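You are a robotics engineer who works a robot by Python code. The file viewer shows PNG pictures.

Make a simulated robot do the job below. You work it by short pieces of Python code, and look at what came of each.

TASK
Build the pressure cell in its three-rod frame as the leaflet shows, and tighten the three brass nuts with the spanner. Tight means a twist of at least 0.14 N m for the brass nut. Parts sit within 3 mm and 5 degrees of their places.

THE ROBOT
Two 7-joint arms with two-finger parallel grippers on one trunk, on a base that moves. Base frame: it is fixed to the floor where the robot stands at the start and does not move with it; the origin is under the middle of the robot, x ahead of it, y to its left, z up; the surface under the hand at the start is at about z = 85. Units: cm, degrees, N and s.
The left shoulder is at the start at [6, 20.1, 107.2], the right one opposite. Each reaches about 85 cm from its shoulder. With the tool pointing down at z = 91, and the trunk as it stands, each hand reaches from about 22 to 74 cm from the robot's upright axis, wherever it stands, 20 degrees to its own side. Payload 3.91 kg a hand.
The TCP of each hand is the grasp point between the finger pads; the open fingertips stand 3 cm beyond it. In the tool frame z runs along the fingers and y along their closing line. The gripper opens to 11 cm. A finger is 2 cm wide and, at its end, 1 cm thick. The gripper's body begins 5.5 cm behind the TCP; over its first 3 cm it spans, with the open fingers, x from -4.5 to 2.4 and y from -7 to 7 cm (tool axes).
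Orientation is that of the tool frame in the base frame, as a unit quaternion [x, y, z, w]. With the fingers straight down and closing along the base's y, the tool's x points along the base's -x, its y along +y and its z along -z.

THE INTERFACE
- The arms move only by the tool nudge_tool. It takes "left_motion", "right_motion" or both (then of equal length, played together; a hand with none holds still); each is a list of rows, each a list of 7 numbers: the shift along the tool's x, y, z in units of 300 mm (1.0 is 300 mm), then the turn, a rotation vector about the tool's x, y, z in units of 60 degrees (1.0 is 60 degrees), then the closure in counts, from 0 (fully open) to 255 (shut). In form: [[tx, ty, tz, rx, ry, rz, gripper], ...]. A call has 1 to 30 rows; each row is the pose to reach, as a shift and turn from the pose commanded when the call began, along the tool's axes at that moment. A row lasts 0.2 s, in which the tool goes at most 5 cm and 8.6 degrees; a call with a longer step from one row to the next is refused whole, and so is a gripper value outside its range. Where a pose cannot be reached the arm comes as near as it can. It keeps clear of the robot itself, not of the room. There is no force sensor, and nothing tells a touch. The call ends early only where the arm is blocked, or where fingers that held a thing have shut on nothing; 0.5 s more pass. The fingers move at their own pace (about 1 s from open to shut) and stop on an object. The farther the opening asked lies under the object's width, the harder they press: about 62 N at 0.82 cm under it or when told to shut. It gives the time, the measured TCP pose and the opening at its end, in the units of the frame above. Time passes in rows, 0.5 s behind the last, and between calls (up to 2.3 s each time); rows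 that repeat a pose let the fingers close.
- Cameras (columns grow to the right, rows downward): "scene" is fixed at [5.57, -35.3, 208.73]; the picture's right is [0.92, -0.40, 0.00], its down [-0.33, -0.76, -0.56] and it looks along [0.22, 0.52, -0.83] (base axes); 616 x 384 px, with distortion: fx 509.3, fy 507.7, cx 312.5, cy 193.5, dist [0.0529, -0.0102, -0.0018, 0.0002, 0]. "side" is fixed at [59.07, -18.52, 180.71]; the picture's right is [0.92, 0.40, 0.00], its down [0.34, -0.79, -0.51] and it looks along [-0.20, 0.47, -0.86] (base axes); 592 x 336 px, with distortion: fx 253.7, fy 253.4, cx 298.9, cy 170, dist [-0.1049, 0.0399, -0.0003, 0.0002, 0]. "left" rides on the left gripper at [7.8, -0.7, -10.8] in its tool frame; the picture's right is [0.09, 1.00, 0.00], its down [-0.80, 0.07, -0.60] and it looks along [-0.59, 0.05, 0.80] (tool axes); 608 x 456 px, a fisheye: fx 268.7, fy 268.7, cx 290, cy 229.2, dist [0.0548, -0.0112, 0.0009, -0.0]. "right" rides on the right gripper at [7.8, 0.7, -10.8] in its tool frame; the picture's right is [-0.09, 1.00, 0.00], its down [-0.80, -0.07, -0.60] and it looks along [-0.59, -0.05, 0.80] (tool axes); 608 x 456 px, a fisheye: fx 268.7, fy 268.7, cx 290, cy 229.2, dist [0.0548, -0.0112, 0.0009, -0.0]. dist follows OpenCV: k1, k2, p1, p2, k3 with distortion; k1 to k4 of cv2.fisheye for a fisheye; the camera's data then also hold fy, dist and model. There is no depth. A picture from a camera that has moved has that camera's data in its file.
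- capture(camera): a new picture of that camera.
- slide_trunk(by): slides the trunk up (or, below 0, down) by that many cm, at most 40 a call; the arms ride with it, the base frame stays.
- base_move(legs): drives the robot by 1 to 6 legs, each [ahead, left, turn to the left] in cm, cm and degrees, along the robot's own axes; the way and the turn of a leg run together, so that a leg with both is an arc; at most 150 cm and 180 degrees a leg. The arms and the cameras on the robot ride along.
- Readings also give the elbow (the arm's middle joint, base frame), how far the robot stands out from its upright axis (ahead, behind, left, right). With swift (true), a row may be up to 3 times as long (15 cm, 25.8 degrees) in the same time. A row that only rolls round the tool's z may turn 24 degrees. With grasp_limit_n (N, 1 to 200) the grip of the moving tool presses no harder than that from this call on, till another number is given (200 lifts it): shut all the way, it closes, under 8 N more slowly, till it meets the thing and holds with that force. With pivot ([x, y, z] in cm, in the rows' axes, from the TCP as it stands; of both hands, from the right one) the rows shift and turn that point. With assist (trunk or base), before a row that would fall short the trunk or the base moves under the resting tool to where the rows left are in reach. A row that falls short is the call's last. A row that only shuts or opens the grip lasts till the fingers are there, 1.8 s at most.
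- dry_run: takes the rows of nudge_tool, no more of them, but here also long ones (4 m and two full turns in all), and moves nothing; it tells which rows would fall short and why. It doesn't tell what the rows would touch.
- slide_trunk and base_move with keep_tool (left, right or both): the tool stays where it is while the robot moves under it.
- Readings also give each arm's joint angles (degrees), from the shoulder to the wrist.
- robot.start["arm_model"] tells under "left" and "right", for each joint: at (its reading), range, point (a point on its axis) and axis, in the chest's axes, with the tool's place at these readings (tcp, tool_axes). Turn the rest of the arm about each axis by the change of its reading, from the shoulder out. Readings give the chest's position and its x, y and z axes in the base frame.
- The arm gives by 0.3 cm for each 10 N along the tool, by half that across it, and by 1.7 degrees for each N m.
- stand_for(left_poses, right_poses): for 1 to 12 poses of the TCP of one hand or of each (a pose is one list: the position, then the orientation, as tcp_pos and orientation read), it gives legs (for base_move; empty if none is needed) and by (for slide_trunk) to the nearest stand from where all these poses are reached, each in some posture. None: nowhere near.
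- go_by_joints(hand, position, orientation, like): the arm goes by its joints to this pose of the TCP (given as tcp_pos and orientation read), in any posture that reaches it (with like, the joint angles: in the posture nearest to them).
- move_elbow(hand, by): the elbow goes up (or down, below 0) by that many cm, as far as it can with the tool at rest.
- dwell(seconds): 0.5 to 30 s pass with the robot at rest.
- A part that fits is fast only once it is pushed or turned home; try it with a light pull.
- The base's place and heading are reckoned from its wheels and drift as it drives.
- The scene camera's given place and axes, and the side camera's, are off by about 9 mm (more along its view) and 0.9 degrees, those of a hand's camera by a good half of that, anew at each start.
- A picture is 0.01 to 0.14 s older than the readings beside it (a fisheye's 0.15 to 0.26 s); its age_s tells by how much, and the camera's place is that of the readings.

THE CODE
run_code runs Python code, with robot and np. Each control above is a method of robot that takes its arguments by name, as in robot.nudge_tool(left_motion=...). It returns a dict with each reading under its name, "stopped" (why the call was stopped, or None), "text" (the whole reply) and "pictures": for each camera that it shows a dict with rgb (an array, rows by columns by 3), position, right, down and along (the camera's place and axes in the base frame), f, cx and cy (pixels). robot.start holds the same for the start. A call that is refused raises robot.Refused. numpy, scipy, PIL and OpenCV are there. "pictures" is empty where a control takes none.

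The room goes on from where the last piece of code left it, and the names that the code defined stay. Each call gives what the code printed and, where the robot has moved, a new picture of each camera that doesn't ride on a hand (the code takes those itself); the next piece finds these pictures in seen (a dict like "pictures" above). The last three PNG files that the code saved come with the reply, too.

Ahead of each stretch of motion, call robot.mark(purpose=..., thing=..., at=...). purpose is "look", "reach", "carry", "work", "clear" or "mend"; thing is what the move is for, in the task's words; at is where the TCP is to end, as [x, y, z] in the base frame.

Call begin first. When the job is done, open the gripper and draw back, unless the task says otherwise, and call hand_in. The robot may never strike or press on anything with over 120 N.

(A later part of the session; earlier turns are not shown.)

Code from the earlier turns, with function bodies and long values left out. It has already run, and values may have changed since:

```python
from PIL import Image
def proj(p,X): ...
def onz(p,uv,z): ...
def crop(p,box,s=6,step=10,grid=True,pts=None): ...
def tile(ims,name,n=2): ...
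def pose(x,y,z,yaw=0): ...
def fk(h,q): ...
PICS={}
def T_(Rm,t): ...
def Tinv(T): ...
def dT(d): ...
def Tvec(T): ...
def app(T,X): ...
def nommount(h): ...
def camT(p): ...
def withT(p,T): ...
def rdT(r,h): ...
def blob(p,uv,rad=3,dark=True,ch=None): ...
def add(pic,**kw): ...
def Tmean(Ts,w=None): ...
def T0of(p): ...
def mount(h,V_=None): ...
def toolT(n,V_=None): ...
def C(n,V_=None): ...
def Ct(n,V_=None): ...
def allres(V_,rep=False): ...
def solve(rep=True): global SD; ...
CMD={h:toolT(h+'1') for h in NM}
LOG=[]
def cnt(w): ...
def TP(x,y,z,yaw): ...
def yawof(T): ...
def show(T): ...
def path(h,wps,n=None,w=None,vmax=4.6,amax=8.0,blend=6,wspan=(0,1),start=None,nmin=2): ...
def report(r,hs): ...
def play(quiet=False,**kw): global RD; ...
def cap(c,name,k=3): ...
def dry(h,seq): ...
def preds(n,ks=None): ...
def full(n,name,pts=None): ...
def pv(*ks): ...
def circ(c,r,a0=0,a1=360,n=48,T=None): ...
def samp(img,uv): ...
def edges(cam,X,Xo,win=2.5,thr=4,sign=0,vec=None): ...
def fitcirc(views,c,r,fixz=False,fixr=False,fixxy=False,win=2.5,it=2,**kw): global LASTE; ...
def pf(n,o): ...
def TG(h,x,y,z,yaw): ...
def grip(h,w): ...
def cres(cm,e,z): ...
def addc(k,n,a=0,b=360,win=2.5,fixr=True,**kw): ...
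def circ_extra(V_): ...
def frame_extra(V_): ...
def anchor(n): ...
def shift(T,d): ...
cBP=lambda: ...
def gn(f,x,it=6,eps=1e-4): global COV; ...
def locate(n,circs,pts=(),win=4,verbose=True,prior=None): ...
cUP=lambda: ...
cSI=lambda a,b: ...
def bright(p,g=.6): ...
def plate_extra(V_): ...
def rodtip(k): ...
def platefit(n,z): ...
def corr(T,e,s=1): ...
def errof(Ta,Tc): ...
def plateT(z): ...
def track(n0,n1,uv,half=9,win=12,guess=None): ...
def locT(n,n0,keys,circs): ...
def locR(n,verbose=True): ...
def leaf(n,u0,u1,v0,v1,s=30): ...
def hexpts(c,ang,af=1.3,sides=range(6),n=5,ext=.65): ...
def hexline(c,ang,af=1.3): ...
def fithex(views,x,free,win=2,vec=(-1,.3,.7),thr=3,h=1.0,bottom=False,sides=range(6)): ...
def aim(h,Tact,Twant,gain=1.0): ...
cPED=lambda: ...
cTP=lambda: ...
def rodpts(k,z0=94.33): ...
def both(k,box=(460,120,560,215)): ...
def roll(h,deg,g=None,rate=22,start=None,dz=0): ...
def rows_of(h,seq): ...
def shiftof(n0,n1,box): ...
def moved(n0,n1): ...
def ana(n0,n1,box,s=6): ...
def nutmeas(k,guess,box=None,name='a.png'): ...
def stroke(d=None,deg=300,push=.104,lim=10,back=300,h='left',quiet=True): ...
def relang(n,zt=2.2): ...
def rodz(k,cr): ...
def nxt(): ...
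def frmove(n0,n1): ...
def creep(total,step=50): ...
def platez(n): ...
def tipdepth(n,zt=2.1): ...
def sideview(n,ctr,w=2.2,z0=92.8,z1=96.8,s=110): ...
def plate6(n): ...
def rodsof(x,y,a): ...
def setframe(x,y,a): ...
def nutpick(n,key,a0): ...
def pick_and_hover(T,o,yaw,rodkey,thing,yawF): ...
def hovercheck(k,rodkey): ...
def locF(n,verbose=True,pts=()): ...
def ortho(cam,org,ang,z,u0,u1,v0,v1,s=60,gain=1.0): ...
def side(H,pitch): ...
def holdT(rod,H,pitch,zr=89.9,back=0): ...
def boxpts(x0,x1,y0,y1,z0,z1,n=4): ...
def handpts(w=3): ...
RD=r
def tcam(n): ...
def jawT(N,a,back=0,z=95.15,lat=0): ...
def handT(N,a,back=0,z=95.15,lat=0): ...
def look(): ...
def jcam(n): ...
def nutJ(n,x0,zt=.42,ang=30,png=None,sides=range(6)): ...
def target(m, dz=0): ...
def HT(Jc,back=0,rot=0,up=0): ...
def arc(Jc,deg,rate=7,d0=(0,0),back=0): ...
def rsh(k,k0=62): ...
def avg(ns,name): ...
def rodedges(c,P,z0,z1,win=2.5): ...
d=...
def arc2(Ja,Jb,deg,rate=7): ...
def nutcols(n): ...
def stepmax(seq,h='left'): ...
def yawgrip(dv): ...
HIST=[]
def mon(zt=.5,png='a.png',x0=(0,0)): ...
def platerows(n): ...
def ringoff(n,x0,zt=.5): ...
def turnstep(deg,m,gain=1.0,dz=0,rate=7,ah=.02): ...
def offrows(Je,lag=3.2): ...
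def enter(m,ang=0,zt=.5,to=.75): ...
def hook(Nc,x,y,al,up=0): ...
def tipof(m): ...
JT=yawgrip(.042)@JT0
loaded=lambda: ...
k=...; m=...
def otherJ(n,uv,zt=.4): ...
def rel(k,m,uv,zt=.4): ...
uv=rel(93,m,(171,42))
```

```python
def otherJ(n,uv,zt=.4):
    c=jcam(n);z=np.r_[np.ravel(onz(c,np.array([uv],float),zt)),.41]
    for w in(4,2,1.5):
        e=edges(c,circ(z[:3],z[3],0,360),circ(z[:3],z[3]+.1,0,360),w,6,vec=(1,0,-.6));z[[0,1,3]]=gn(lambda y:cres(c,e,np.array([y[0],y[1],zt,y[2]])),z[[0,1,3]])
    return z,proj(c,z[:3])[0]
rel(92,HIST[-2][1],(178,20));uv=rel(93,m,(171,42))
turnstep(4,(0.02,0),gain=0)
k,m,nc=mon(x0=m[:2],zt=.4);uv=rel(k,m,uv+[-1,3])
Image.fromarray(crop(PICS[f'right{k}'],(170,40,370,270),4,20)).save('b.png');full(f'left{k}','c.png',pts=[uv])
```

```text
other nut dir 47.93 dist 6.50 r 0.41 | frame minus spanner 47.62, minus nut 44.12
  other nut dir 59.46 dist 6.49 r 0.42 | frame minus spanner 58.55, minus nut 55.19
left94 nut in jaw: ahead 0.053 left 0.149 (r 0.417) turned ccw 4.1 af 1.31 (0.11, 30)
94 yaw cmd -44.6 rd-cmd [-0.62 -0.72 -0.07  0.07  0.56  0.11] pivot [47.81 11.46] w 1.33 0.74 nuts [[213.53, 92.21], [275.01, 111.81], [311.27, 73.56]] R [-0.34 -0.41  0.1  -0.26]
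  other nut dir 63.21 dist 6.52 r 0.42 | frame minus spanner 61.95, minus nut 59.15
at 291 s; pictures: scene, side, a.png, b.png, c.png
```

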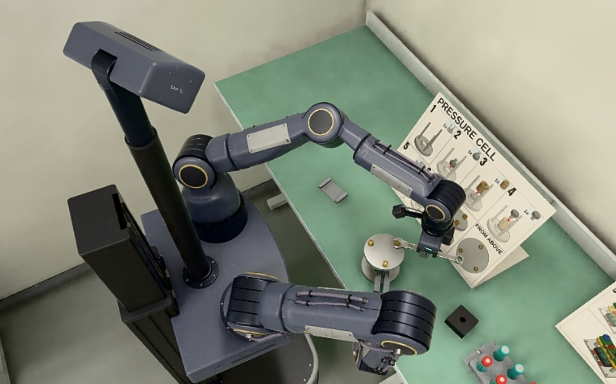

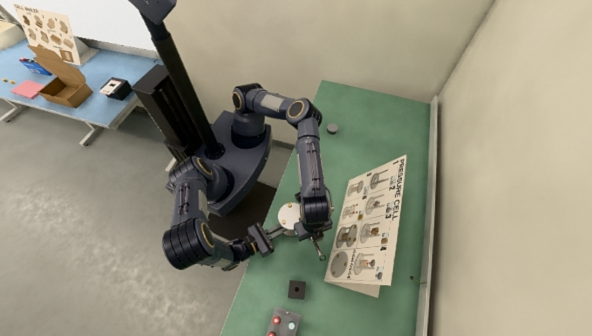

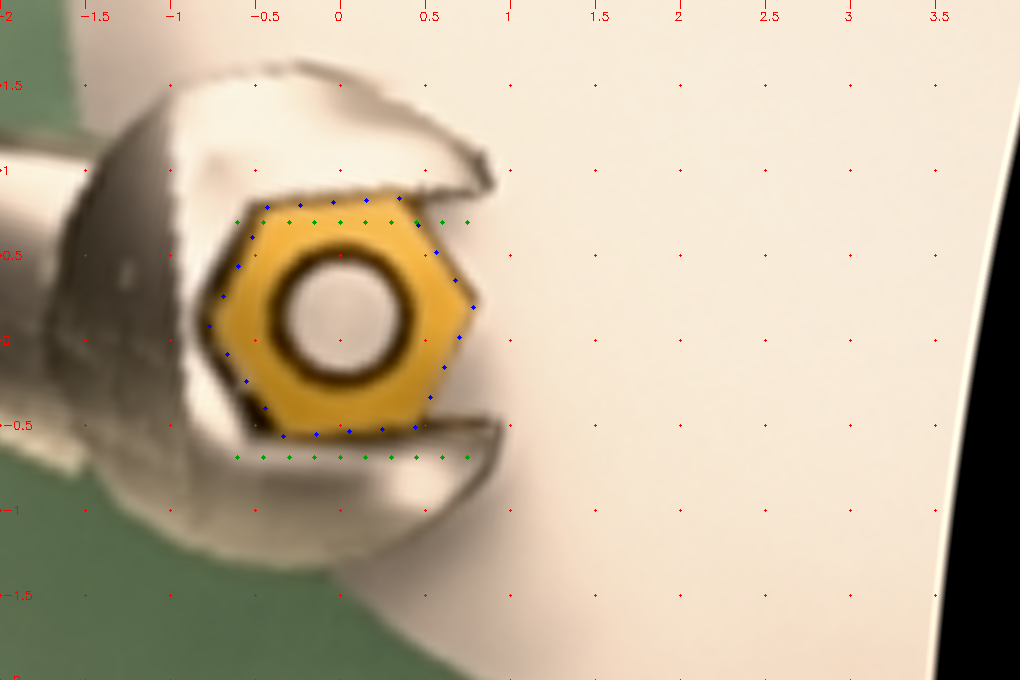

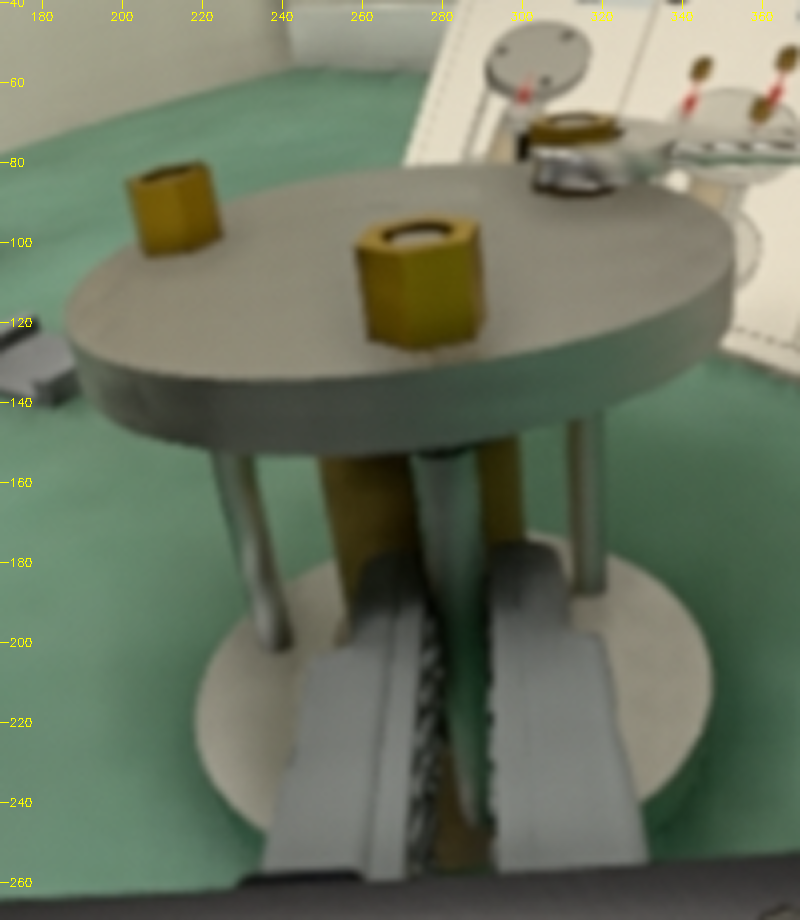

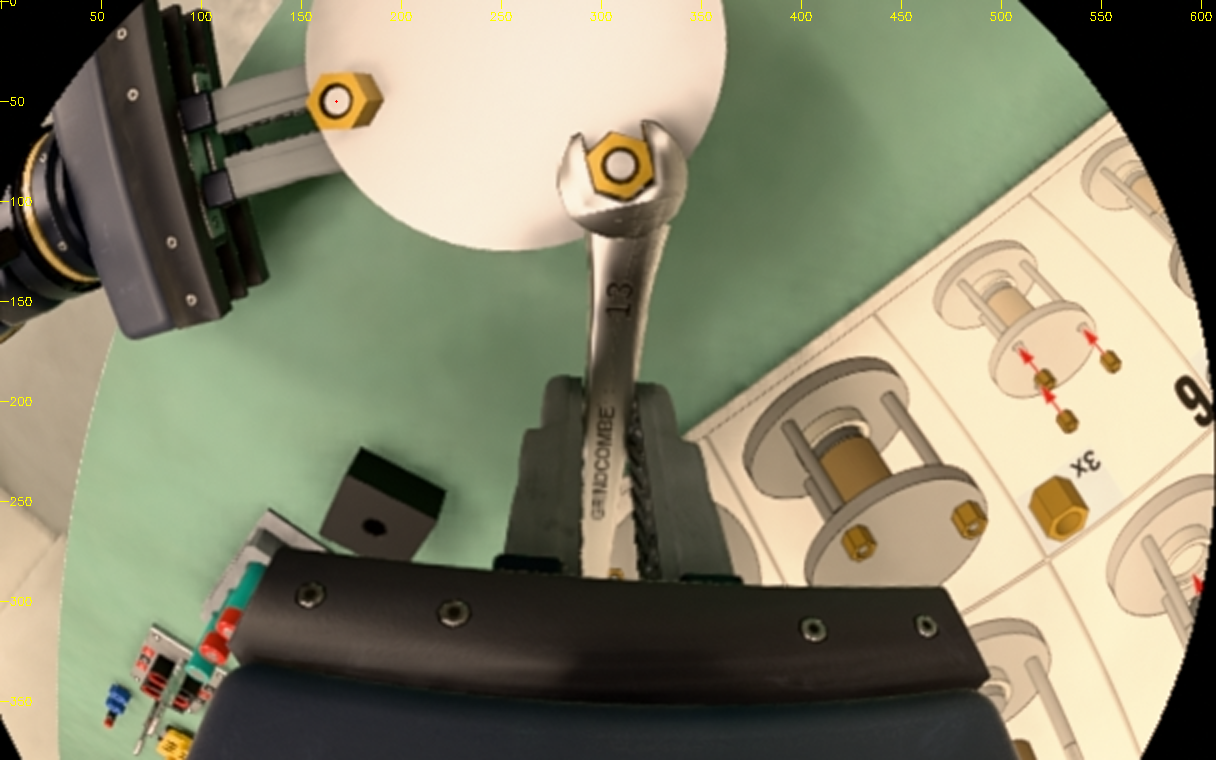

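```python
def turnstep(deg,m,gain=1.0,dz=0,rate=7,ah=.02,**kw):
    Ja=CMD['left']@JT;Jb=Ja@dT([np.clip(m[0]-ah,-.15,.15),-gain*np.clip(m[1],-.08,.08),-dz,0,0,0])
    play(left=arc2(Ja,Jb,deg,rate),quiet=True,**kw)
turnstep(4,(0.02,0),gain=0,rate=2,grasp_limit_n=2.5)
k,m,nc=mon(x0=m[:2],zt=.4);uv=rel(k,m,uv+[-2,7])
Image.fromarray(crop(PICS[f'right{k}'],(240,30,460,130),5,20)).save('b.png');Image.fromarray(crop(PICS[f'left{k}'],(140,10,400,300),3,20,pts=[uv])).save('c.png')
```

```text
left95 nut in jaw: ahead 0.092 left 0.349 (r 0.413) turned ccw 4.2 af 1.31 (0.2, 30)
95 yaw cmd -48.6 rd-cmd [-0.53 -0.68 -0.05 -0.4   0.55  0.1 ] pivot [47.66 11.32] w 1.46 0.74 nuts [[213.64, 92.16], [275.0, 111.82], [311.86, 73.89]] R [-0.34 -0.41  0.1  -0.41]
  other nut dir 68.63 dist 6.52 r 0.42 | frame minus spanner 65.67, minus nut 64.44
at 292 s; pictures: scene, side, a.png, b.png, c.png
```

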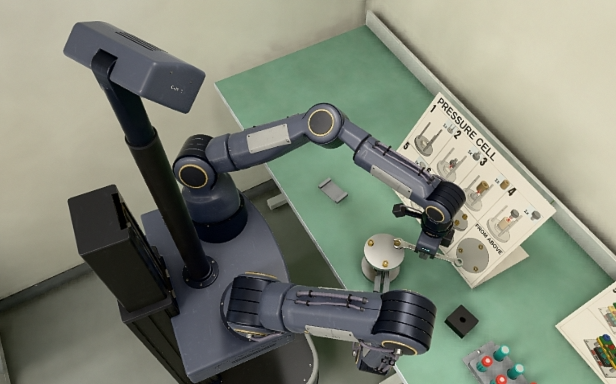

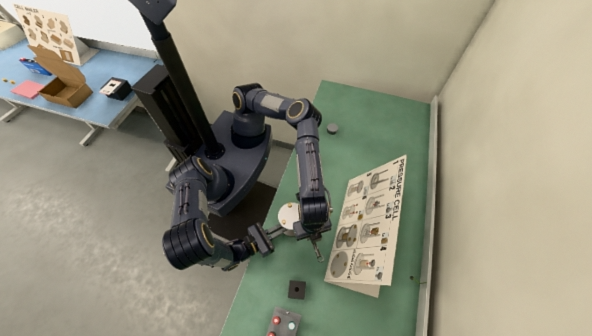

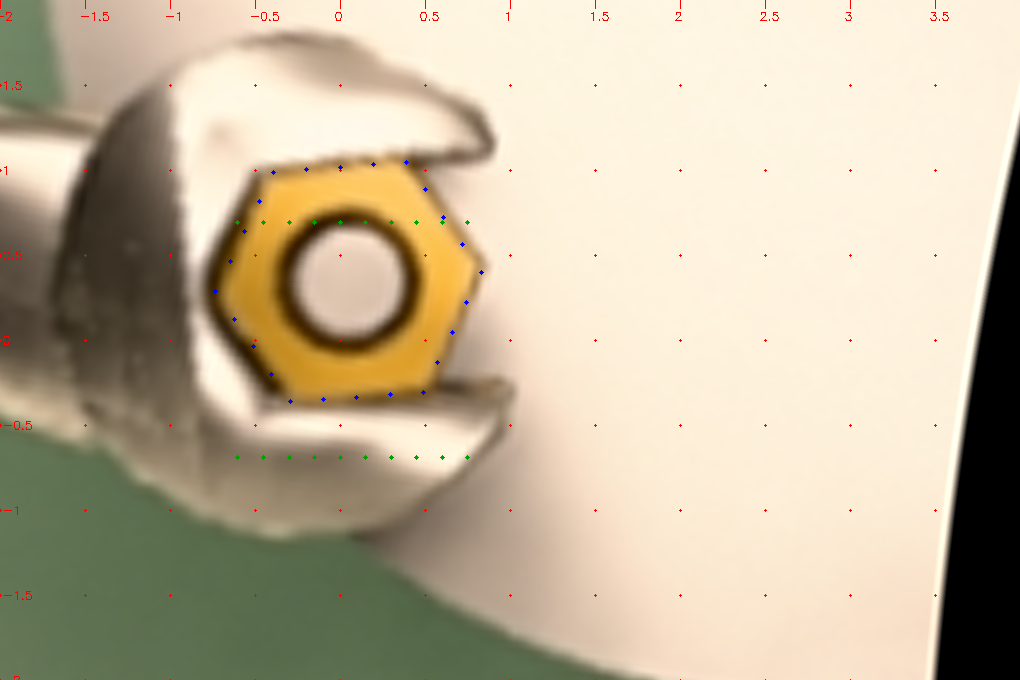

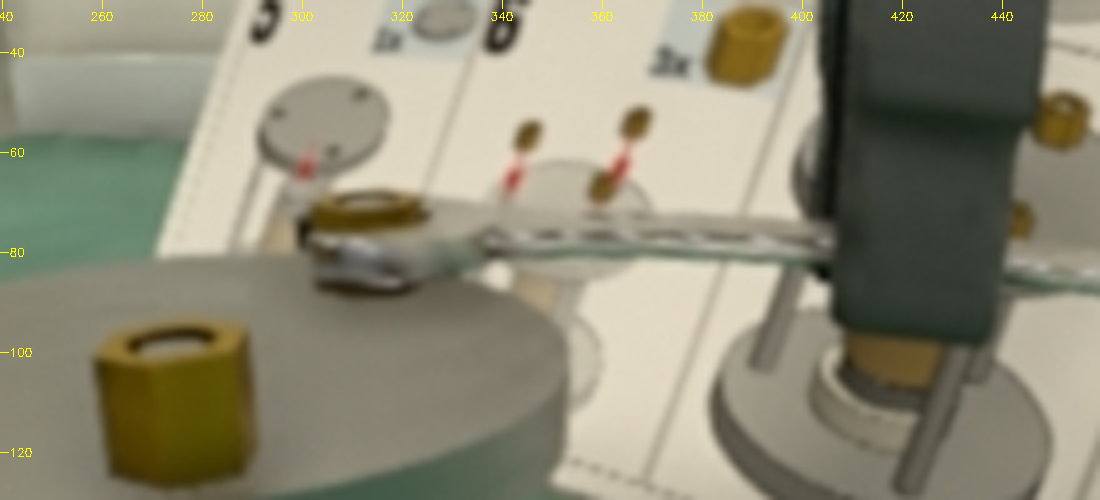

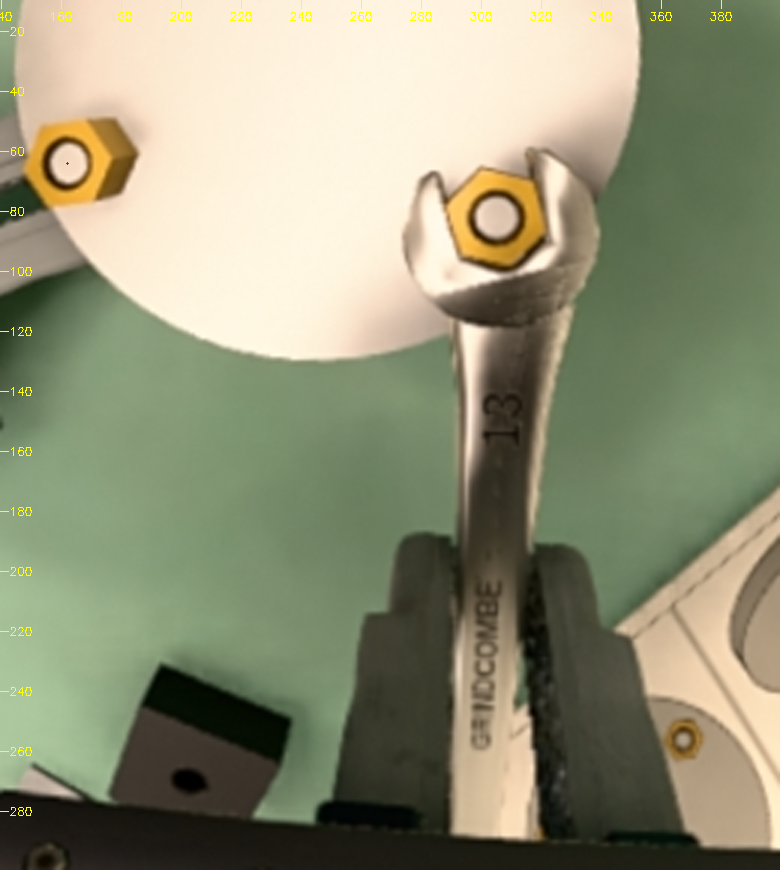

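```python
def lightstep(deg,m,ah=.03,lat0=0.0,rate=3.5,dz=0,**kw):
    Ja=CMD['left']@JT;Jb=Ja@dT([np.clip(m[0]-ah,-.1,.1),-np.clip(m[1]-lat0,-.3,.3)*.8,-dz,0,0,0])
    play(left=arc2(Ja,Jb,deg,rate),quiet=True,**kw)
def nextuv(k,m,uv,deg,zt=.4):
    c=jcam(f'left{k}');X=np.ravel(onz(c,np.array([uv],float),zt));d=X[:2]-m[:2];a=np.radians(deg)
    return np.array([np.cos(a)*d[0]-np.sin(a)*d[1],np.sin(a)*d[0]+np.cos(a)*d[1]])
def relauto(k,m,d,deg,zt=.4):
    # search the other nut along its circle
    c=jcam(f'left{k}');best=None
    for da in np.arange(-deg-2,3,.5):
        a=np.radians(da);X=np.array([m[0]+np.cos(a)*d[0]-np.sin(a)*d[1],m[1]+np.sin(a)*d[0]+np.cos(a)*d[1],zt])
        g=samp(c['rgb'],proj(c,circ(X,.55,0,345,24)));g2=samp(c['rgb'],proj(c,circ(X,.2,0,345,24)));sc=(g[:,0]-g[:,2]).mean()-(g2[:,0]-g2[:,2]).mean()
        if best is None or sc>best[0]:best=(sc,X)
    return rel(k,m,proj(c,best[1])[0],zt)
for i in range(7):
    d=nextuv(k,np.array(m),uv,6)
    lightstep(6,m,ah=.07)
    k,m,nc=mon(x0=(m[0],m[1]*.4),zt=.4);uv=relauto(k,m,d,6)
    if RD['left_width']>1.55 or abs(m[1])>.4: break
Image.fromarray(crop(PICS[f'right{k}'],(240,30,460,130),5,20)).save('b.png');Image.fromarray(crop(PICS[f'left{k}'],(140,10,400,300),3,20,pts=[uv])).save('c.png')
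```

```text
left96 nut in jaw: ahead 0.086 left 0.317 (r 0.414) turned ccw 7.1 af 1.30 (0.08, 30)
96 yaw cmd -54.6 rd-cmd [-0.31 -0.58 -0.14 -0.3   0.6  -0.06] pivot [47.51 11.18] w 1.45 0.74 nuts [[213.89, 92.09], [274.95, 111.77], [312.73, 74.08]] R [-0.37 -0.43  0.1  -0.23]
Traceback (most recent call last):
  File "code122", line 19, in <module>
    k,m,nc=mon(x0=(m[0],m[1]*.4),zt=.4);uv=relauto(k,m,d,6)
                                           ~~~~~~~^^^^^^^^^
  File "code122", line 13, in relauto
    g=samp(c['rgb'],proj(c,circ(X,.55,0,345,24)));g2=samp(c['rgb'],proj(c,circ(X,.2,0,345,24)));sc=(g[:,0]-g[:,2]).mean()-(g2[:,0]-g2[:,2]).mean()
                                                                                                           ~^^^^^
IndexError: index 2 is out of bounds for axis 1 with size 1
at 292 s; pictures: scene, side, a.png
```

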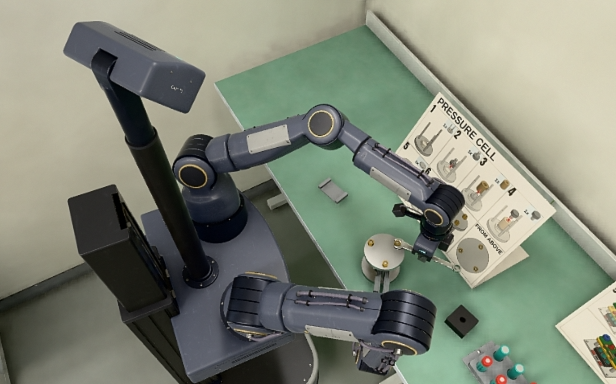

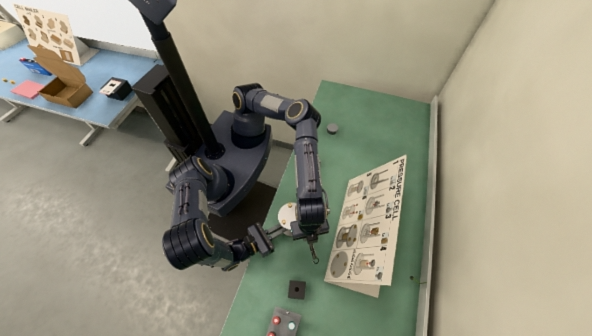

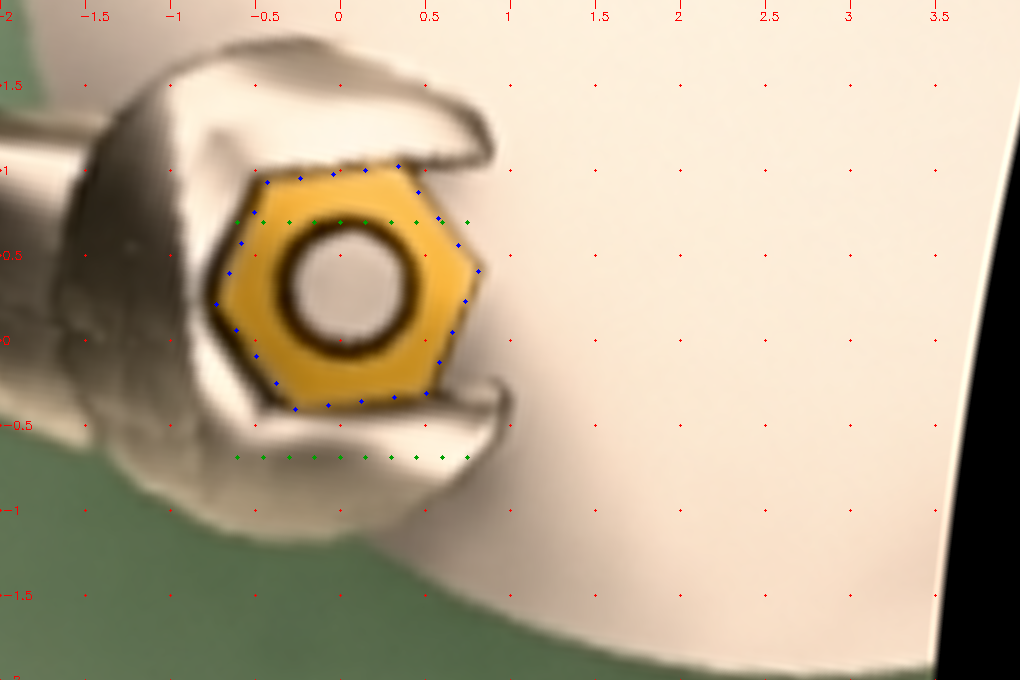

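```python
def relauto(k,m,d,deg,zt=.4):
    c=jcam(f'left{k}');best=None
    for da in np.arange(-deg-2,3,.5):
        a=np.radians(da);X=np.array([m[0]+np.cos(a)*d[0]-np.sin(a)*d[1],m[1]+np.sin(a)*d[0]+np.cos(a)*d[1],zt])
        g=samp(c['rgb'],proj(c,circ(X,.55,0,345,24))[None])[0];g2=samp(c['rgb'],proj(c,circ(X,.2,0,345,24))[None])[0];sc=(g[:,0]-g[:,2]).mean()-(g2[:,0]-g2[:,2]).mean()
        if best is None or sc>best[0]:best=(sc,X)
    return rel(k,m,proj(c,best[1])[0],zt)
uv=relauto(k,m,d,6)
def rbg(k,k0=80):
    o=[]
    for b in((545,245,600,330),(85,95,135,200),(25,195,55,290)):
        try:o.append(shiftof(f'right{k0}',f'right{k}',b)[0].tolist())
        except Exception as e:o.append(None)
    return o
for j in(62,74,76,77,81,83,84,85,88,91,92,93,94,95,96): print(j,rbg(j),nutcols(f'right{j}')[0][:2])
for cm,r in LOG[-22:]: print(round(yawof(cm['left']),1),r['left_joint angles'],r['left_tcp_pos'],r['chest position'],r['robot x, y, heading'],r['right_tcp_pos'],r['right_joint angles'])
Image.fromarray(crop(PICS[f'left{k}'],(140,10,400,300),3,20,pts=[uv])).save('c.png');full(f'right{k}','b.png',pts=[])
```

```text
other nut dir 72.72 dist 6.53 r 0.42 | frame minus spanner 70.03, minus nut 65.63
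62 [[-0.14, -0.24], [-0.72, 0.09], [0.11, 0.82]] [208.54, 94.24]
74 [[0.0, -0.17], [-0.01, -0.01], [0.34, -0.08]] [208.81, 94.0]
76 [[-0.05, -0.17], [-0.03, 0.01], [-0.18, -0.37]] [208.81, 93.98]
77 [[-0.1, -0.14], [-0.01, -0.02], [-0.14, -0.33]] [208.82, 94.06]
81 [[0.1, -0.01], [-0.05, -0.13], [0.48, 0.31]] [209.03, 94.02]
83 [[-0.04, -0.48], [-0.43, 0.13], [0.19, 0.33]] [210.41, 93.53]
84 [[-0.22, -0.68], [-0.65, 0.04], [0.13, 0.59]] [211.79, 92.83]
85 [[-0.14, -0.48], [-0.52, -0.1], [-0.29, 0.02]] [211.84, 92.76]
88 [[-0.08, -0.34], [-0.24, -0.1], [0.34, 0.4]] [211.89, 92.71]
91 [[-0.09, -0.37], [-0.24, 0.02], [0.18, -0.0]] [211.9, 92.66]
92 [[-0.15, -0.5], [-0.34, 0.05], [-0.09, 0.11]] [211.95, 92.65]
93 [[-0.08, -0.74], [-0.35, 0.22], [0.28, 0.82]] [213.26, 92.32]
94 [[-0.05, -0.64], [-0.32, 0.21], [0.21, 0.69]] [213.53, 92.21]
95 [[0.06, -0.43], [-0.07, 0.12], [0.56, 0.63]] [213.64, 92.16]
96 [[-0.07, -0.58], [-0.03, 0.07], [0.61, 0.41]] [213.89, 92.09]
-38.6 [-27.6, 75.2, 41.3, 47.9, -53.5, 85.9, 23.0] [52.62, 7.0, 97.55] [2.88, 25.61, 107.1] [2.6, 25.95, -0.3] [40.62, 5.37, 90.25] [31.6, 47.5, -15.3, 125.2, 83.7, 77.8, -4.7]
-48.9 [-28.0, 76.5, 44.1, 47.4, -56.1, 86.9, 14.5] [52.0, 5.97, 97.62] [2.87, 25.61, 107.15] [2.6, 25.95, -0.3] [40.62, 5.37, 90.25] [31.6, 47.6, -15.3, 125.1, 83.8, 77.8, -4.7]
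-59.2 [-28.7, 76.7, 44.9, 48.1, -56.5, 86.8, 5.6] [50.91, 5.13, 97.55] [2.87, 25.6, 107.15] [2.6, 25.95, -0.3] [40.62, 5.37, 90.25] [31.6, 47.6, -15.3, 125.2, 83.8, 77.8, -4.7]
-69.5 [-28.8, 76.6, 45.8, 50.2, -56.9, 86.1, -2.5] [49.78, 4.55, 97.34] [2.86, 25.62, 107.15] [2.6, 25.95, -0.3] [40.62, 5.37, 90.25] [31.6, 47.7, -15.3, 125.1, 83.7, 77.8, -4.7]
-79.8 [-28.8, 76.4, 46.7, 52.1, -57.2, 86.0, -10.7] [48.61, 4.19, 97.41] [2.84, 25.63, 107.25] [2.6, 25.95, -0.3] [40.62, 5.37, 90.25] [31.6, 47.7, -15.3, 125.1, 83.8, 77.7, -4.7]
-90.1 [-28.4, 76.2, 49.0, 55.2, -59.3, 86.3, -17.9] [47.29, 4.09, 97.41] [2.87, 25.65, 107.2] [2.6, 25.95, -0.3] [40.62, 5.37, 90.25] [31.6, 47.6, -15.3, 125.2, 83.7, 77.8, -4.7]
92.1 [-22.9, 48.7, 22.2, 88.5, -35.7, 64.2, 153.3] [45.77, 19.35, 97.19] [2.96, 25.64, 106.99] [2.6, 25.95, -0.3] [40.62, 5.37, 90.25] [31.6, 47.4, -15.3, 125.1, 83.6, 77.8, -4.5]
93.4 [-23.5, 49.0, 21.8, 88.0, -35.4, 64.6, 154.4] [45.86, 19.16, 97.37] [2.97, 25.66, 106.99] [2.6, 25.95, -0.3] [40.62, 5.37, 90.25] [31.6, 47.4, -15.4, 125.1, 83.6, 77.9, -4.5]
94.1 [-23.9, 49.5, 21.4, 87.2, -35.3, 64.7, 155.2] [45.94, 18.93, 97.3] [2.96, 25.68, 106.99] [2.6, 25.95, -0.3] [40.63, 5.37, 90.25] [31.7, 47.4, -15.3, 125.2, 83.8, 77.8, -4.5]
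79.3 [-21.5, 51.9, 23.8, 82.7, -37.2, 67.5, 138.7] [48.08, 18.88, 97.21] [2.99, 25.65, 106.99] [2.6, 25.95, -0.3] [40.63, 5.37, 90.25] [31.6, 47.4, -15.3, 125.3, 83.7, 77.8, -4.6]
77.5 [-20.1, 51.6, 25.5, 83.7, -38.8, 67.4, 137.9] [48.17, 19.16, 97.4] [2.85, 25.74, 107.17] [2.6, 25.95, -0.3] [40.63, 5.37, 90.25] [31.6, 47.6, -15.3, 125.2, 83.8, 77.8, -4.7]
60.4 [-19.7, 56.2, 27.7, 76.2, -41.1, 71.1, 119.6] [50.53, 17.7, 97.4] [2.84, 25.74, 107.17] [2.6, 25.95, -0.3] [40.63, 5.36, 90.25] [31.6, 47.6, -15.3, 125.1, 83.7, 77.8, -4.6]
43.4 [-19.9, 60.6, 31.0, 69.5, -43.6, 75.0, 102.7] [51.79, 15.86, 97.35] [2.87, 25.59, 107.01] [2.6, 25.95, -0.3] [40.63, 5.37, 90.25] [31.6, 47.4, -15.4, 125.3, 83.7, 77.8, -4.6]
28.4 [-20.7, 64.0, 32.8, 63.9, -45.3, 77.7, 87.0] [52.95, 14.54, 97.46] [2.84, 25.56, 107.01] [2.6, 25.95, -0.3] [40.63, 5.37, 90.25] [31.6, 47.4, -15.3, 125.3, 83.7, 77.7, -4.6]
13.4 [-22.1, 67.1, 34.3, 58.7, -47.0, 80.0, 71.7] [53.75, 12.92, 97.39] [2.83, 25.55, 107.02] [2.6, 25.95, -0.3] [40.63, 5.37, 90.25] [31.5, 47.4, -15.3, 125.3, 83.8, 77.7, -4.6]
-1.6 [-23.2, 70.6, 37.3, 54.0, -49.9, 82.6, 57.2] [54.2, 11.16, 97.37] [2.8, 25.68, 107.11] [2.6, 25.95, -0.3] [40.63, 5.37, 90.25] [31.6, 47.5, -15.3, 125.2, 83.8, 77.7, -4.6]
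-16.6 [-25.6, 73.1, 38.4, 49.8, -51.2, 84.5, 42.5] [53.86, 9.16, 97.59] [2.83, 25.7, 107.1] [2.6, 25.95, -0.3] [40.63, 5.37, 90.25] [31.6, 47.5, -15.3, 125.2, 83.7, 77.8, -4.7]
-28.6 [-27.3, 74.7, 39.4, 47.4, -52.1, 85.5, 31.2] [53.35, 7.68, 97.54] [2.79, 25.72, 107.11] [2.6, 25.95, -0.3] [40.62, 5.37, 90.25] [31.6, 47.5, -15.3, 125.2, 83.8, 77.8, -4.7]
-40.6 [-28.1, 76.4, 42.4, 45.9, -54.7, 87.0, 20.9] [52.68, 6.53, 97.39] [2.9, 25.62, 106.98] [2.6, 25.95, -0.3] [40.61, 5.38, 90.25] [31.6, 47.5, -15.3, 125.3, 83.8, 77.8, -4.6]
-44.6 [-28.1, 76.3, 42.8, 46.6, -54.9, 86.5, 17.8] [52.46, 6.21, 97.52] [2.92, 25.6, 106.98] [2.6, 25.95, -0.3] [40.61, 5.38, 90.25] [31.6, 47.4, -15.3, 125.3, 83.8, 77.8, -4.6]
-48.6 [-28.3, 76.4, 43.1, 46.6, -55.2, 86.6, 13.7] [52.22, 5.9, 97.54] [2.95, 25.6, 106.98] [2.61, 25.95, -0.3] [40.61, 5.38, 90.25] [31.6, 47.4, -15.3, 125.3, 83.7, 77.8, -4.6]
-54.6 [-28.9, 76.7, 43.5, 46.8, -55.5, 86.6, 8.8] [51.74, 5.34, 97.46] [2.95, 25.62, 106.98] [2.6, 25.95, -0.3] [40.58, 5.36, 90.25] [31.7, 47.4, -15.4, 125.3, 83.6, 77.8, -4.6]
at 292 s; pictures: c.png, b.png
```

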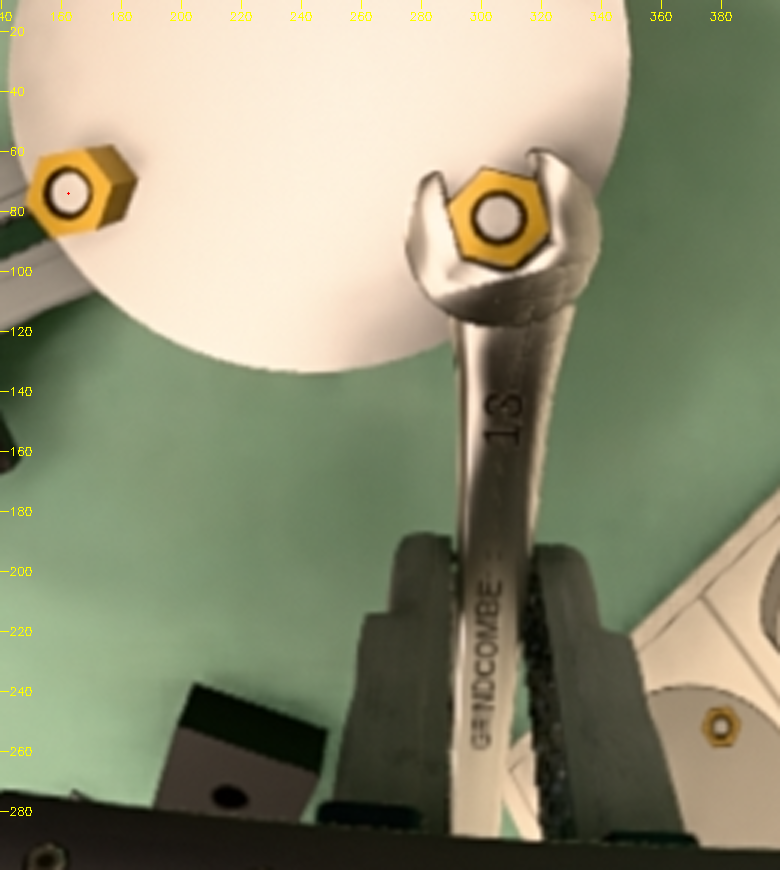

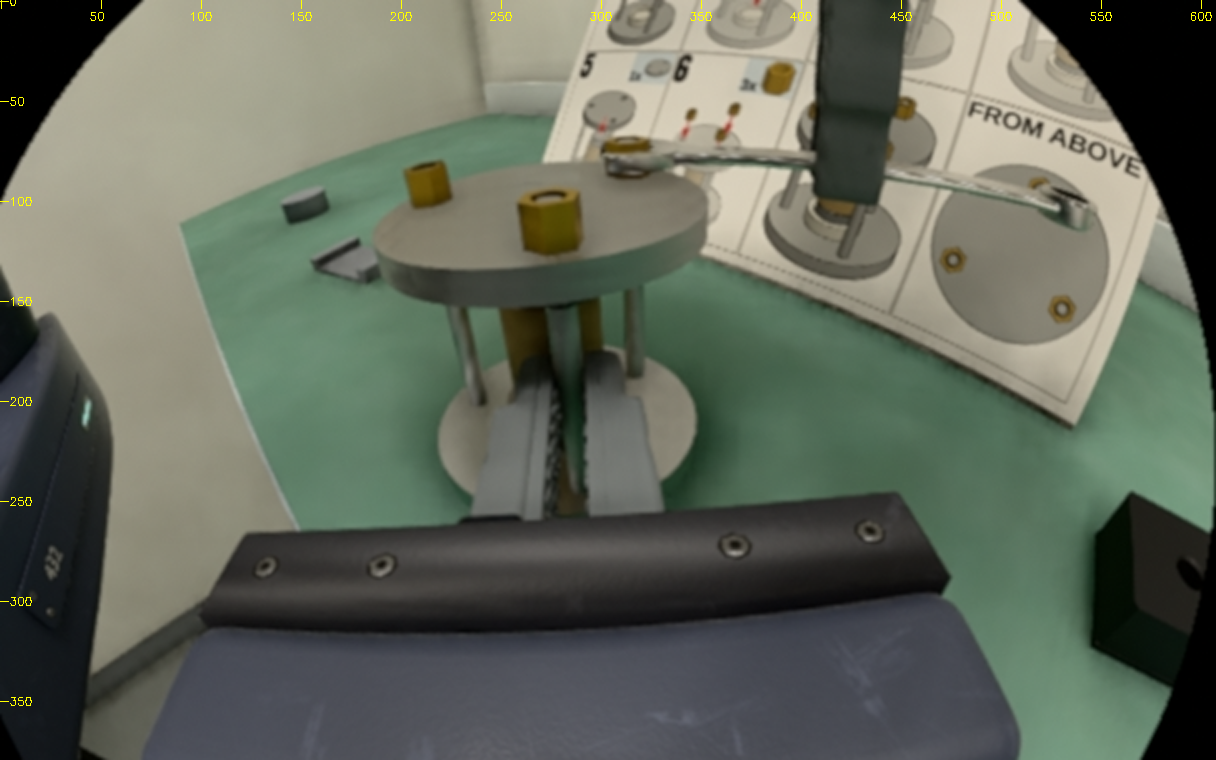

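```python
d=nextuv(k,np.array(m),uv,2)
lightstep(2,(0.03,0),rate=1)
k,m,nc=mon(x0=m[:2],zt=.4);uv=relauto(k,m,d,2);print(rbg(k))
Image.fromarray(crop(PICS[f'left{k}'],(140,10,400,300),3,20,pts=[uv])).save('c.png')
```

```text
left97 nut in jaw: ahead 0.056 left 0.220 (r 0.417) turned ccw 5.0 af 1.30 (0.14, 30)
97 yaw cmd -56.6 rd-cmd [-0.54 -0.74  0.02 -0.6   0.7  -0.12] pivot [47.59 11.24] w 1.4 0.74 nuts [[214.56, 91.8], [275.0, 111.78], [313.64, 74.16]] R [-0.37 -0.43  0.1  -0.23]
  other nut dir 76.11 dist 6.51 r 0.42 | frame minus spanner 74.24, minus nut 71.09
[[-0.01, -0.7], [0.26, -0.06], [0.83, 0.21]]
at 293 s; pictures: scene, side, a.png, c.png
```

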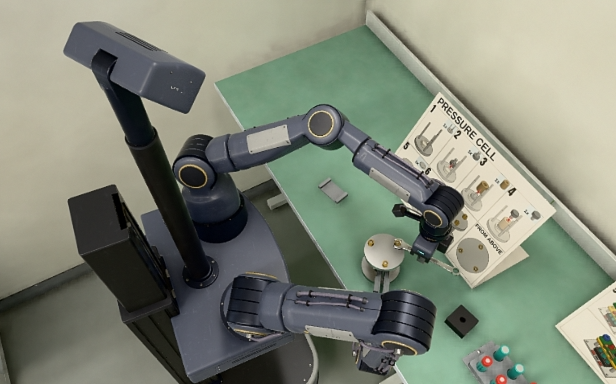

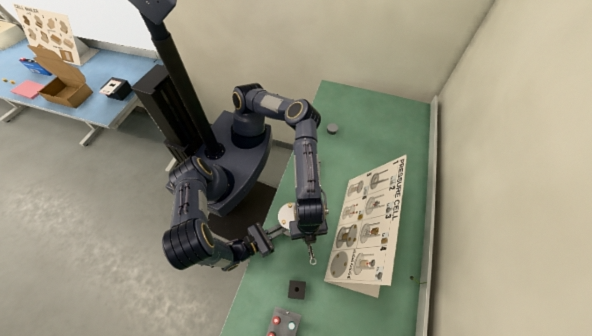

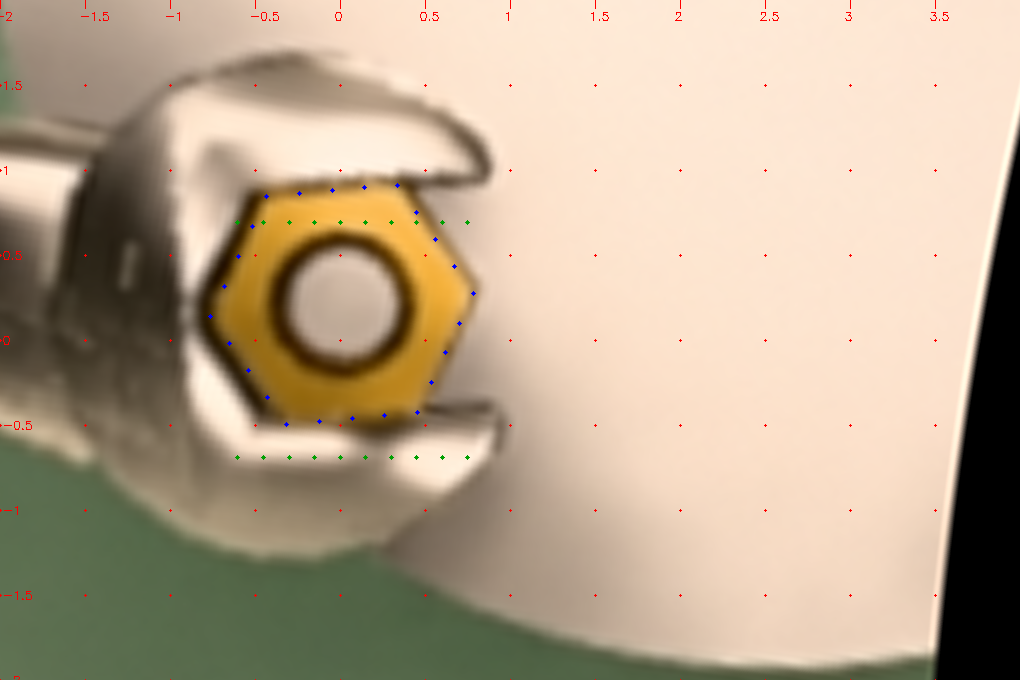

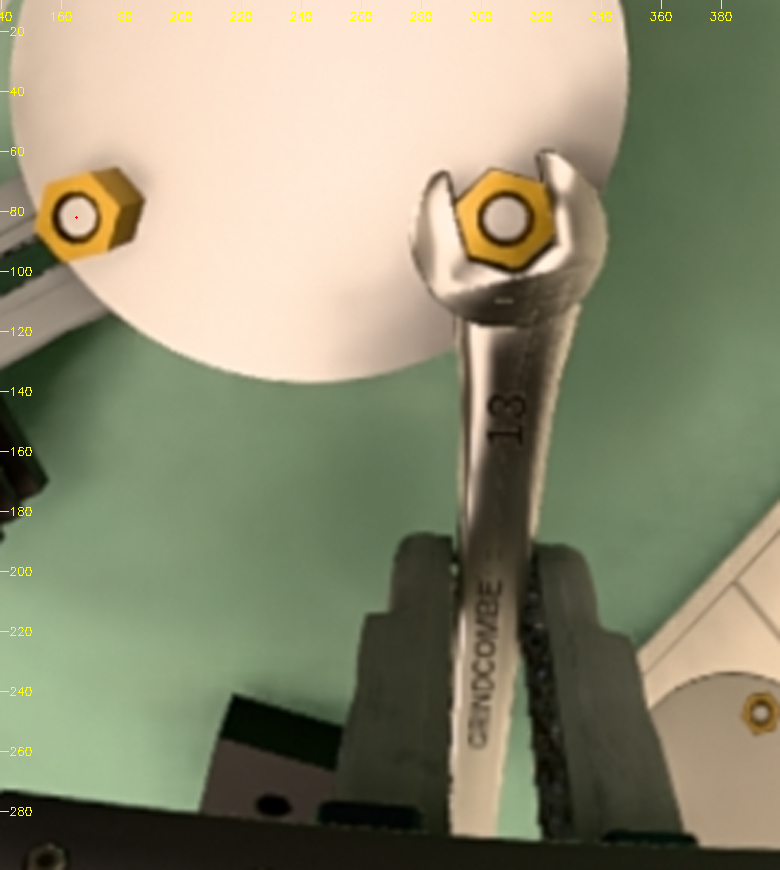

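```python
for i in range(5):
    d=nextuv(k,np.array(m),uv,6);c0=nc[0][0]
    lightstep(6,(m[0]*.5+.03,m[1]*.4),ah=.05,rate=3)
    k,m,nc=mon(x0=(m[0],m[1]*.7),zt=.4);uv=relauto(k,m,d,8);print('  ',rbg(k),RD['time_s'])
    if RD['left_width']>1.55 or abs(m[1])>.42 or nc[0][0]-c0>2.5: break
Image.fromarray(crop(PICS[f'right{k}'],(170,30,460,160),4,20)).save('b.png');Image.fromarray(crop(PICS[f'left{k}'],(140,10,400,300),3,20,pts=[uv])).save('c.png')
```

```text
left98 nut in jaw: ahead 0.007 left 0.258 (r 0.415) turned ccw 6.0 af 1.30 (0.08, 30)
98 yaw cmd -62.6 rd-cmd [-0.49 -0.56 -0.1  -0.46  0.53 -0.17] pivot [47.53 11.15] w 1.39 0.74 nuts [[214.8, 91.78], [274.97, 111.78], [314.71, 75.21]] R [-0.29 -0.44 -0.01 -0.23]
  other nut dir 81.64 dist 6.53 r 0.42 | frame minus spanner 79.45, minus nut 75.63
   [[0.01, -0.64], [0.45, -0.16], [1.1, -0.03]] 294.3
left99 nut in jaw: ahead -0.022 left 0.169 (r 0.418) turned ccw 4.2 af 1.31 (0.1, 30)
99 yaw cmd -68.6 rd-cmd [-0.36 -0.66 -0.17 -0.6   0.58 -0.08] pivot [47.55 11.14] w 1.39 0.74 nuts [[215.0, 91.68], [274.94, 111.76], [315.51, 74.41]] R [-0.32 -0.44 -0.01 -0.23]
  other nut dir 86.53 dist 6.53 r 0.42 | frame minus spanner 85.09, minus nut 82.35
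   [[0.02, -0.72], [0.51, -0.27], [1.19, -0.04]] 295.1
left100 nut in jaw: ahead -0.030 left 0.217 (r 0.420) turned ccw 5.5 af 1.30 (0.08, 30)
100 yaw cmd -74.6 rd-cmd [-0.37 -0.63 -0.08 -0.67  0.68  0.26] pivot [47.48 11.06] w 1.39 0.74 nuts [[216.35, 91.23], [275.05, 111.77], [317.81, 75.12]] R [-0.38 -0.35 -0.11 -0.11]
  other nut dir 92.12 dist 6.54 r 0.42 | frame minus spanner 90.27, minus nut 86.61
   [[-0.09, -1.16], [0.91, -0.59], [1.46, -0.44]] 295.8
left101 nut in jaw: ahead -0.037 left 0.232 (r 0.419) turned ccw 6.8 af 1.30 (0.1, 30)
101 yaw cmd -80.6 rd-cmd [-0.39 -0.72 -0.1  -0.29  0.52  0.24] pivot [47.41 11.  ] w 1.41 0.74 nuts [[217.34, 91.05], [274.99, 111.81], [318.21, 74.52]] R [-0.42 -0.37 -0.11  0.07]
  other nut dir 97.63 dist 6.56 r 0.42 | frame minus spanner 95.66, minus nut 90.87
   [[0.16, -1.38], [1.45, -0.64], [2.06, -0.91]] 296.6
left102 nut in jaw: ahead -0.044 left 0.222 (r 0.414) turned ccw 4.4 af 1.29 (0.07, 29)
102 yaw cmd -86.6 rd-cmd [-0.21 -0.58 -0.16 -0.13  0.69  0.24] pivot [47.36 10.95] w 1.44 0.74 nuts [[218.59, 90.53], [275.01, 111.81], [320.17, 74.15]] R [-0.39 -0.48 -0.03  0.07]
  other nut dir 101.65 dist 6.55 r 0.42 | frame minus spanner 99.77, minus nut 97.23
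   [[0.33, -1.66], [2.05, -0.88], [2.56, -1.3]] 297.3
at 297 s; pictures: scene, side, a.png, b.png, c.png
```

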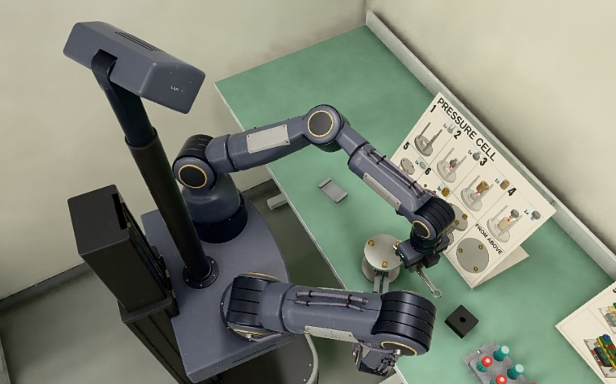

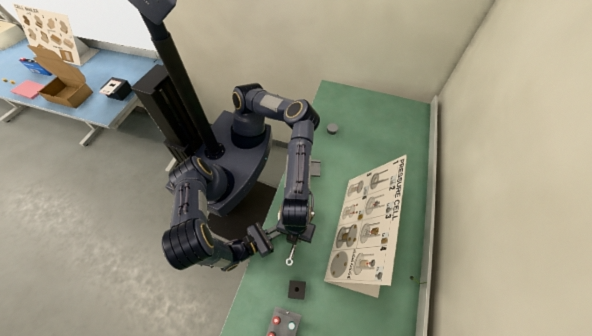

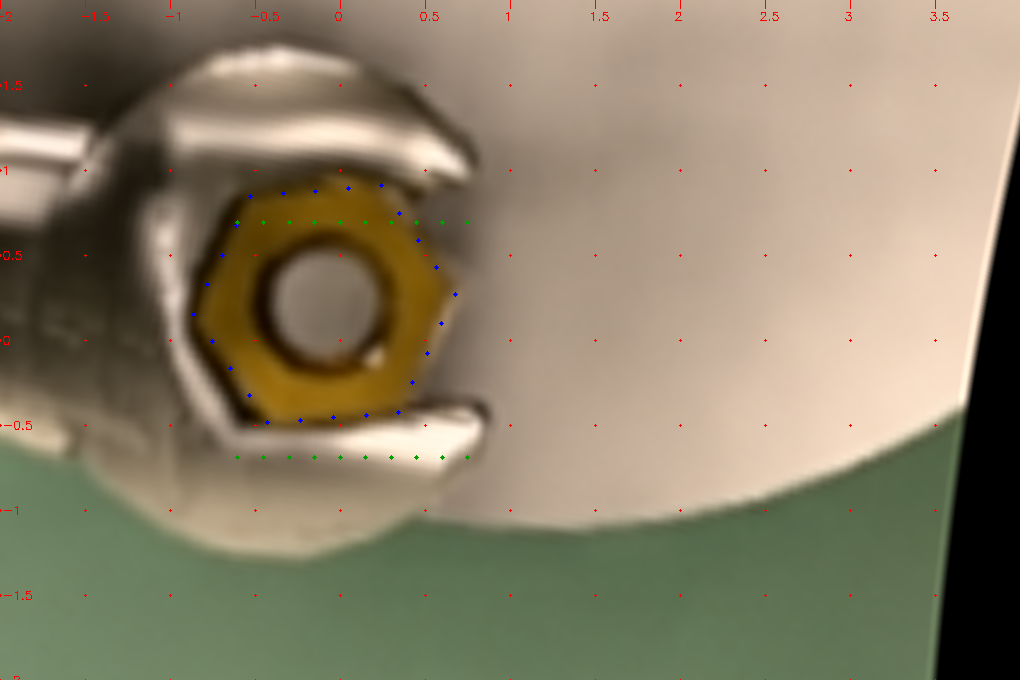

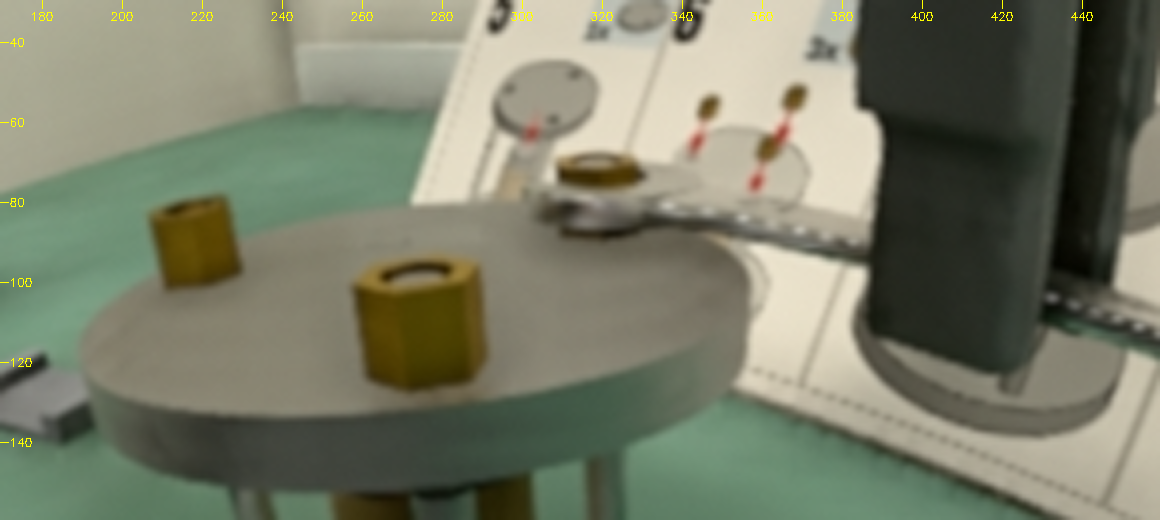

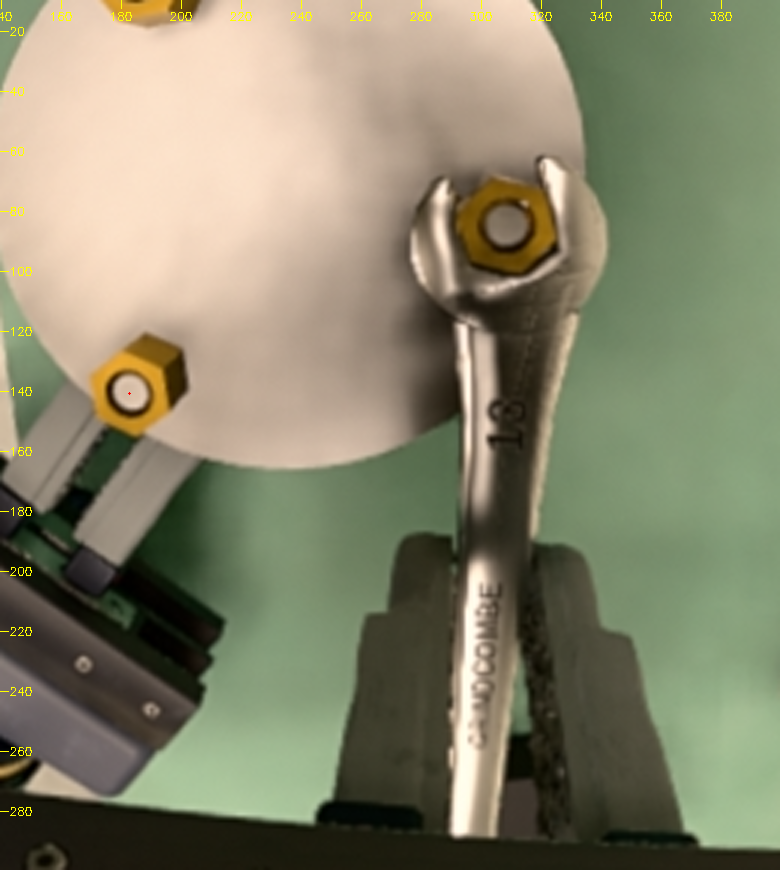

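```python
Ja=CMD['left']@JT;print(show(Ja))
Jb=shift(Ja,[47.76-Ja[0,3],11.04-Ja[1,3],0])
play(left=[(HT(shift(Ja,(Jb[:3,3]-Ja[:3,3])*u),0,-4.8*u),255) for u in(.3,.7,1)],quiet=True,grasp_limit_n=18)
d=nextuv(k,np.array(m),uv,6)
k,m,nc=mon(x0=(0,.1),zt=.4);uv=rel(k,m,uv+[-3,-11]);print('  ',rbg(k),RD['time_s'])
Image.fromarray(crop(PICS[f'right{k}'],(170,30,460,160),4,20)).save('b.png');Image.fromarray(crop(PICS[f'left{k}'],(140,10,400,300),3,20,pts=[uv])).save('c.png')
```

```text
[47.55, 11.07, 95.39, -71.27, -0.45, -0.15]
left103 nut in jaw: ahead -0.088 left 0.035 (r 0.419) turned ccw 3.4 af 1.29 (0.15, 30)
103 yaw cmd -81.8 rd-cmd [-0.65 -0.66 -0.18 -0.47  0.38  0.06] pivot [47.76 10.95] w 1.36 0.74 nuts [[218.88, 90.4], [275.05, 111.81], [320.1, 73.66]] R [-0.39 -0.48 -0.03  0.07]
  other nut dir 99.83 dist 6.52 r 0.42 | frame minus spanner 99.54, minus nut 96.48
   [[0.35, -1.67], [2.23, -0.97], [2.19, -1.17]] 298.2
at 298 s; pictures: scene, side, a.png, b.png, c.png
```

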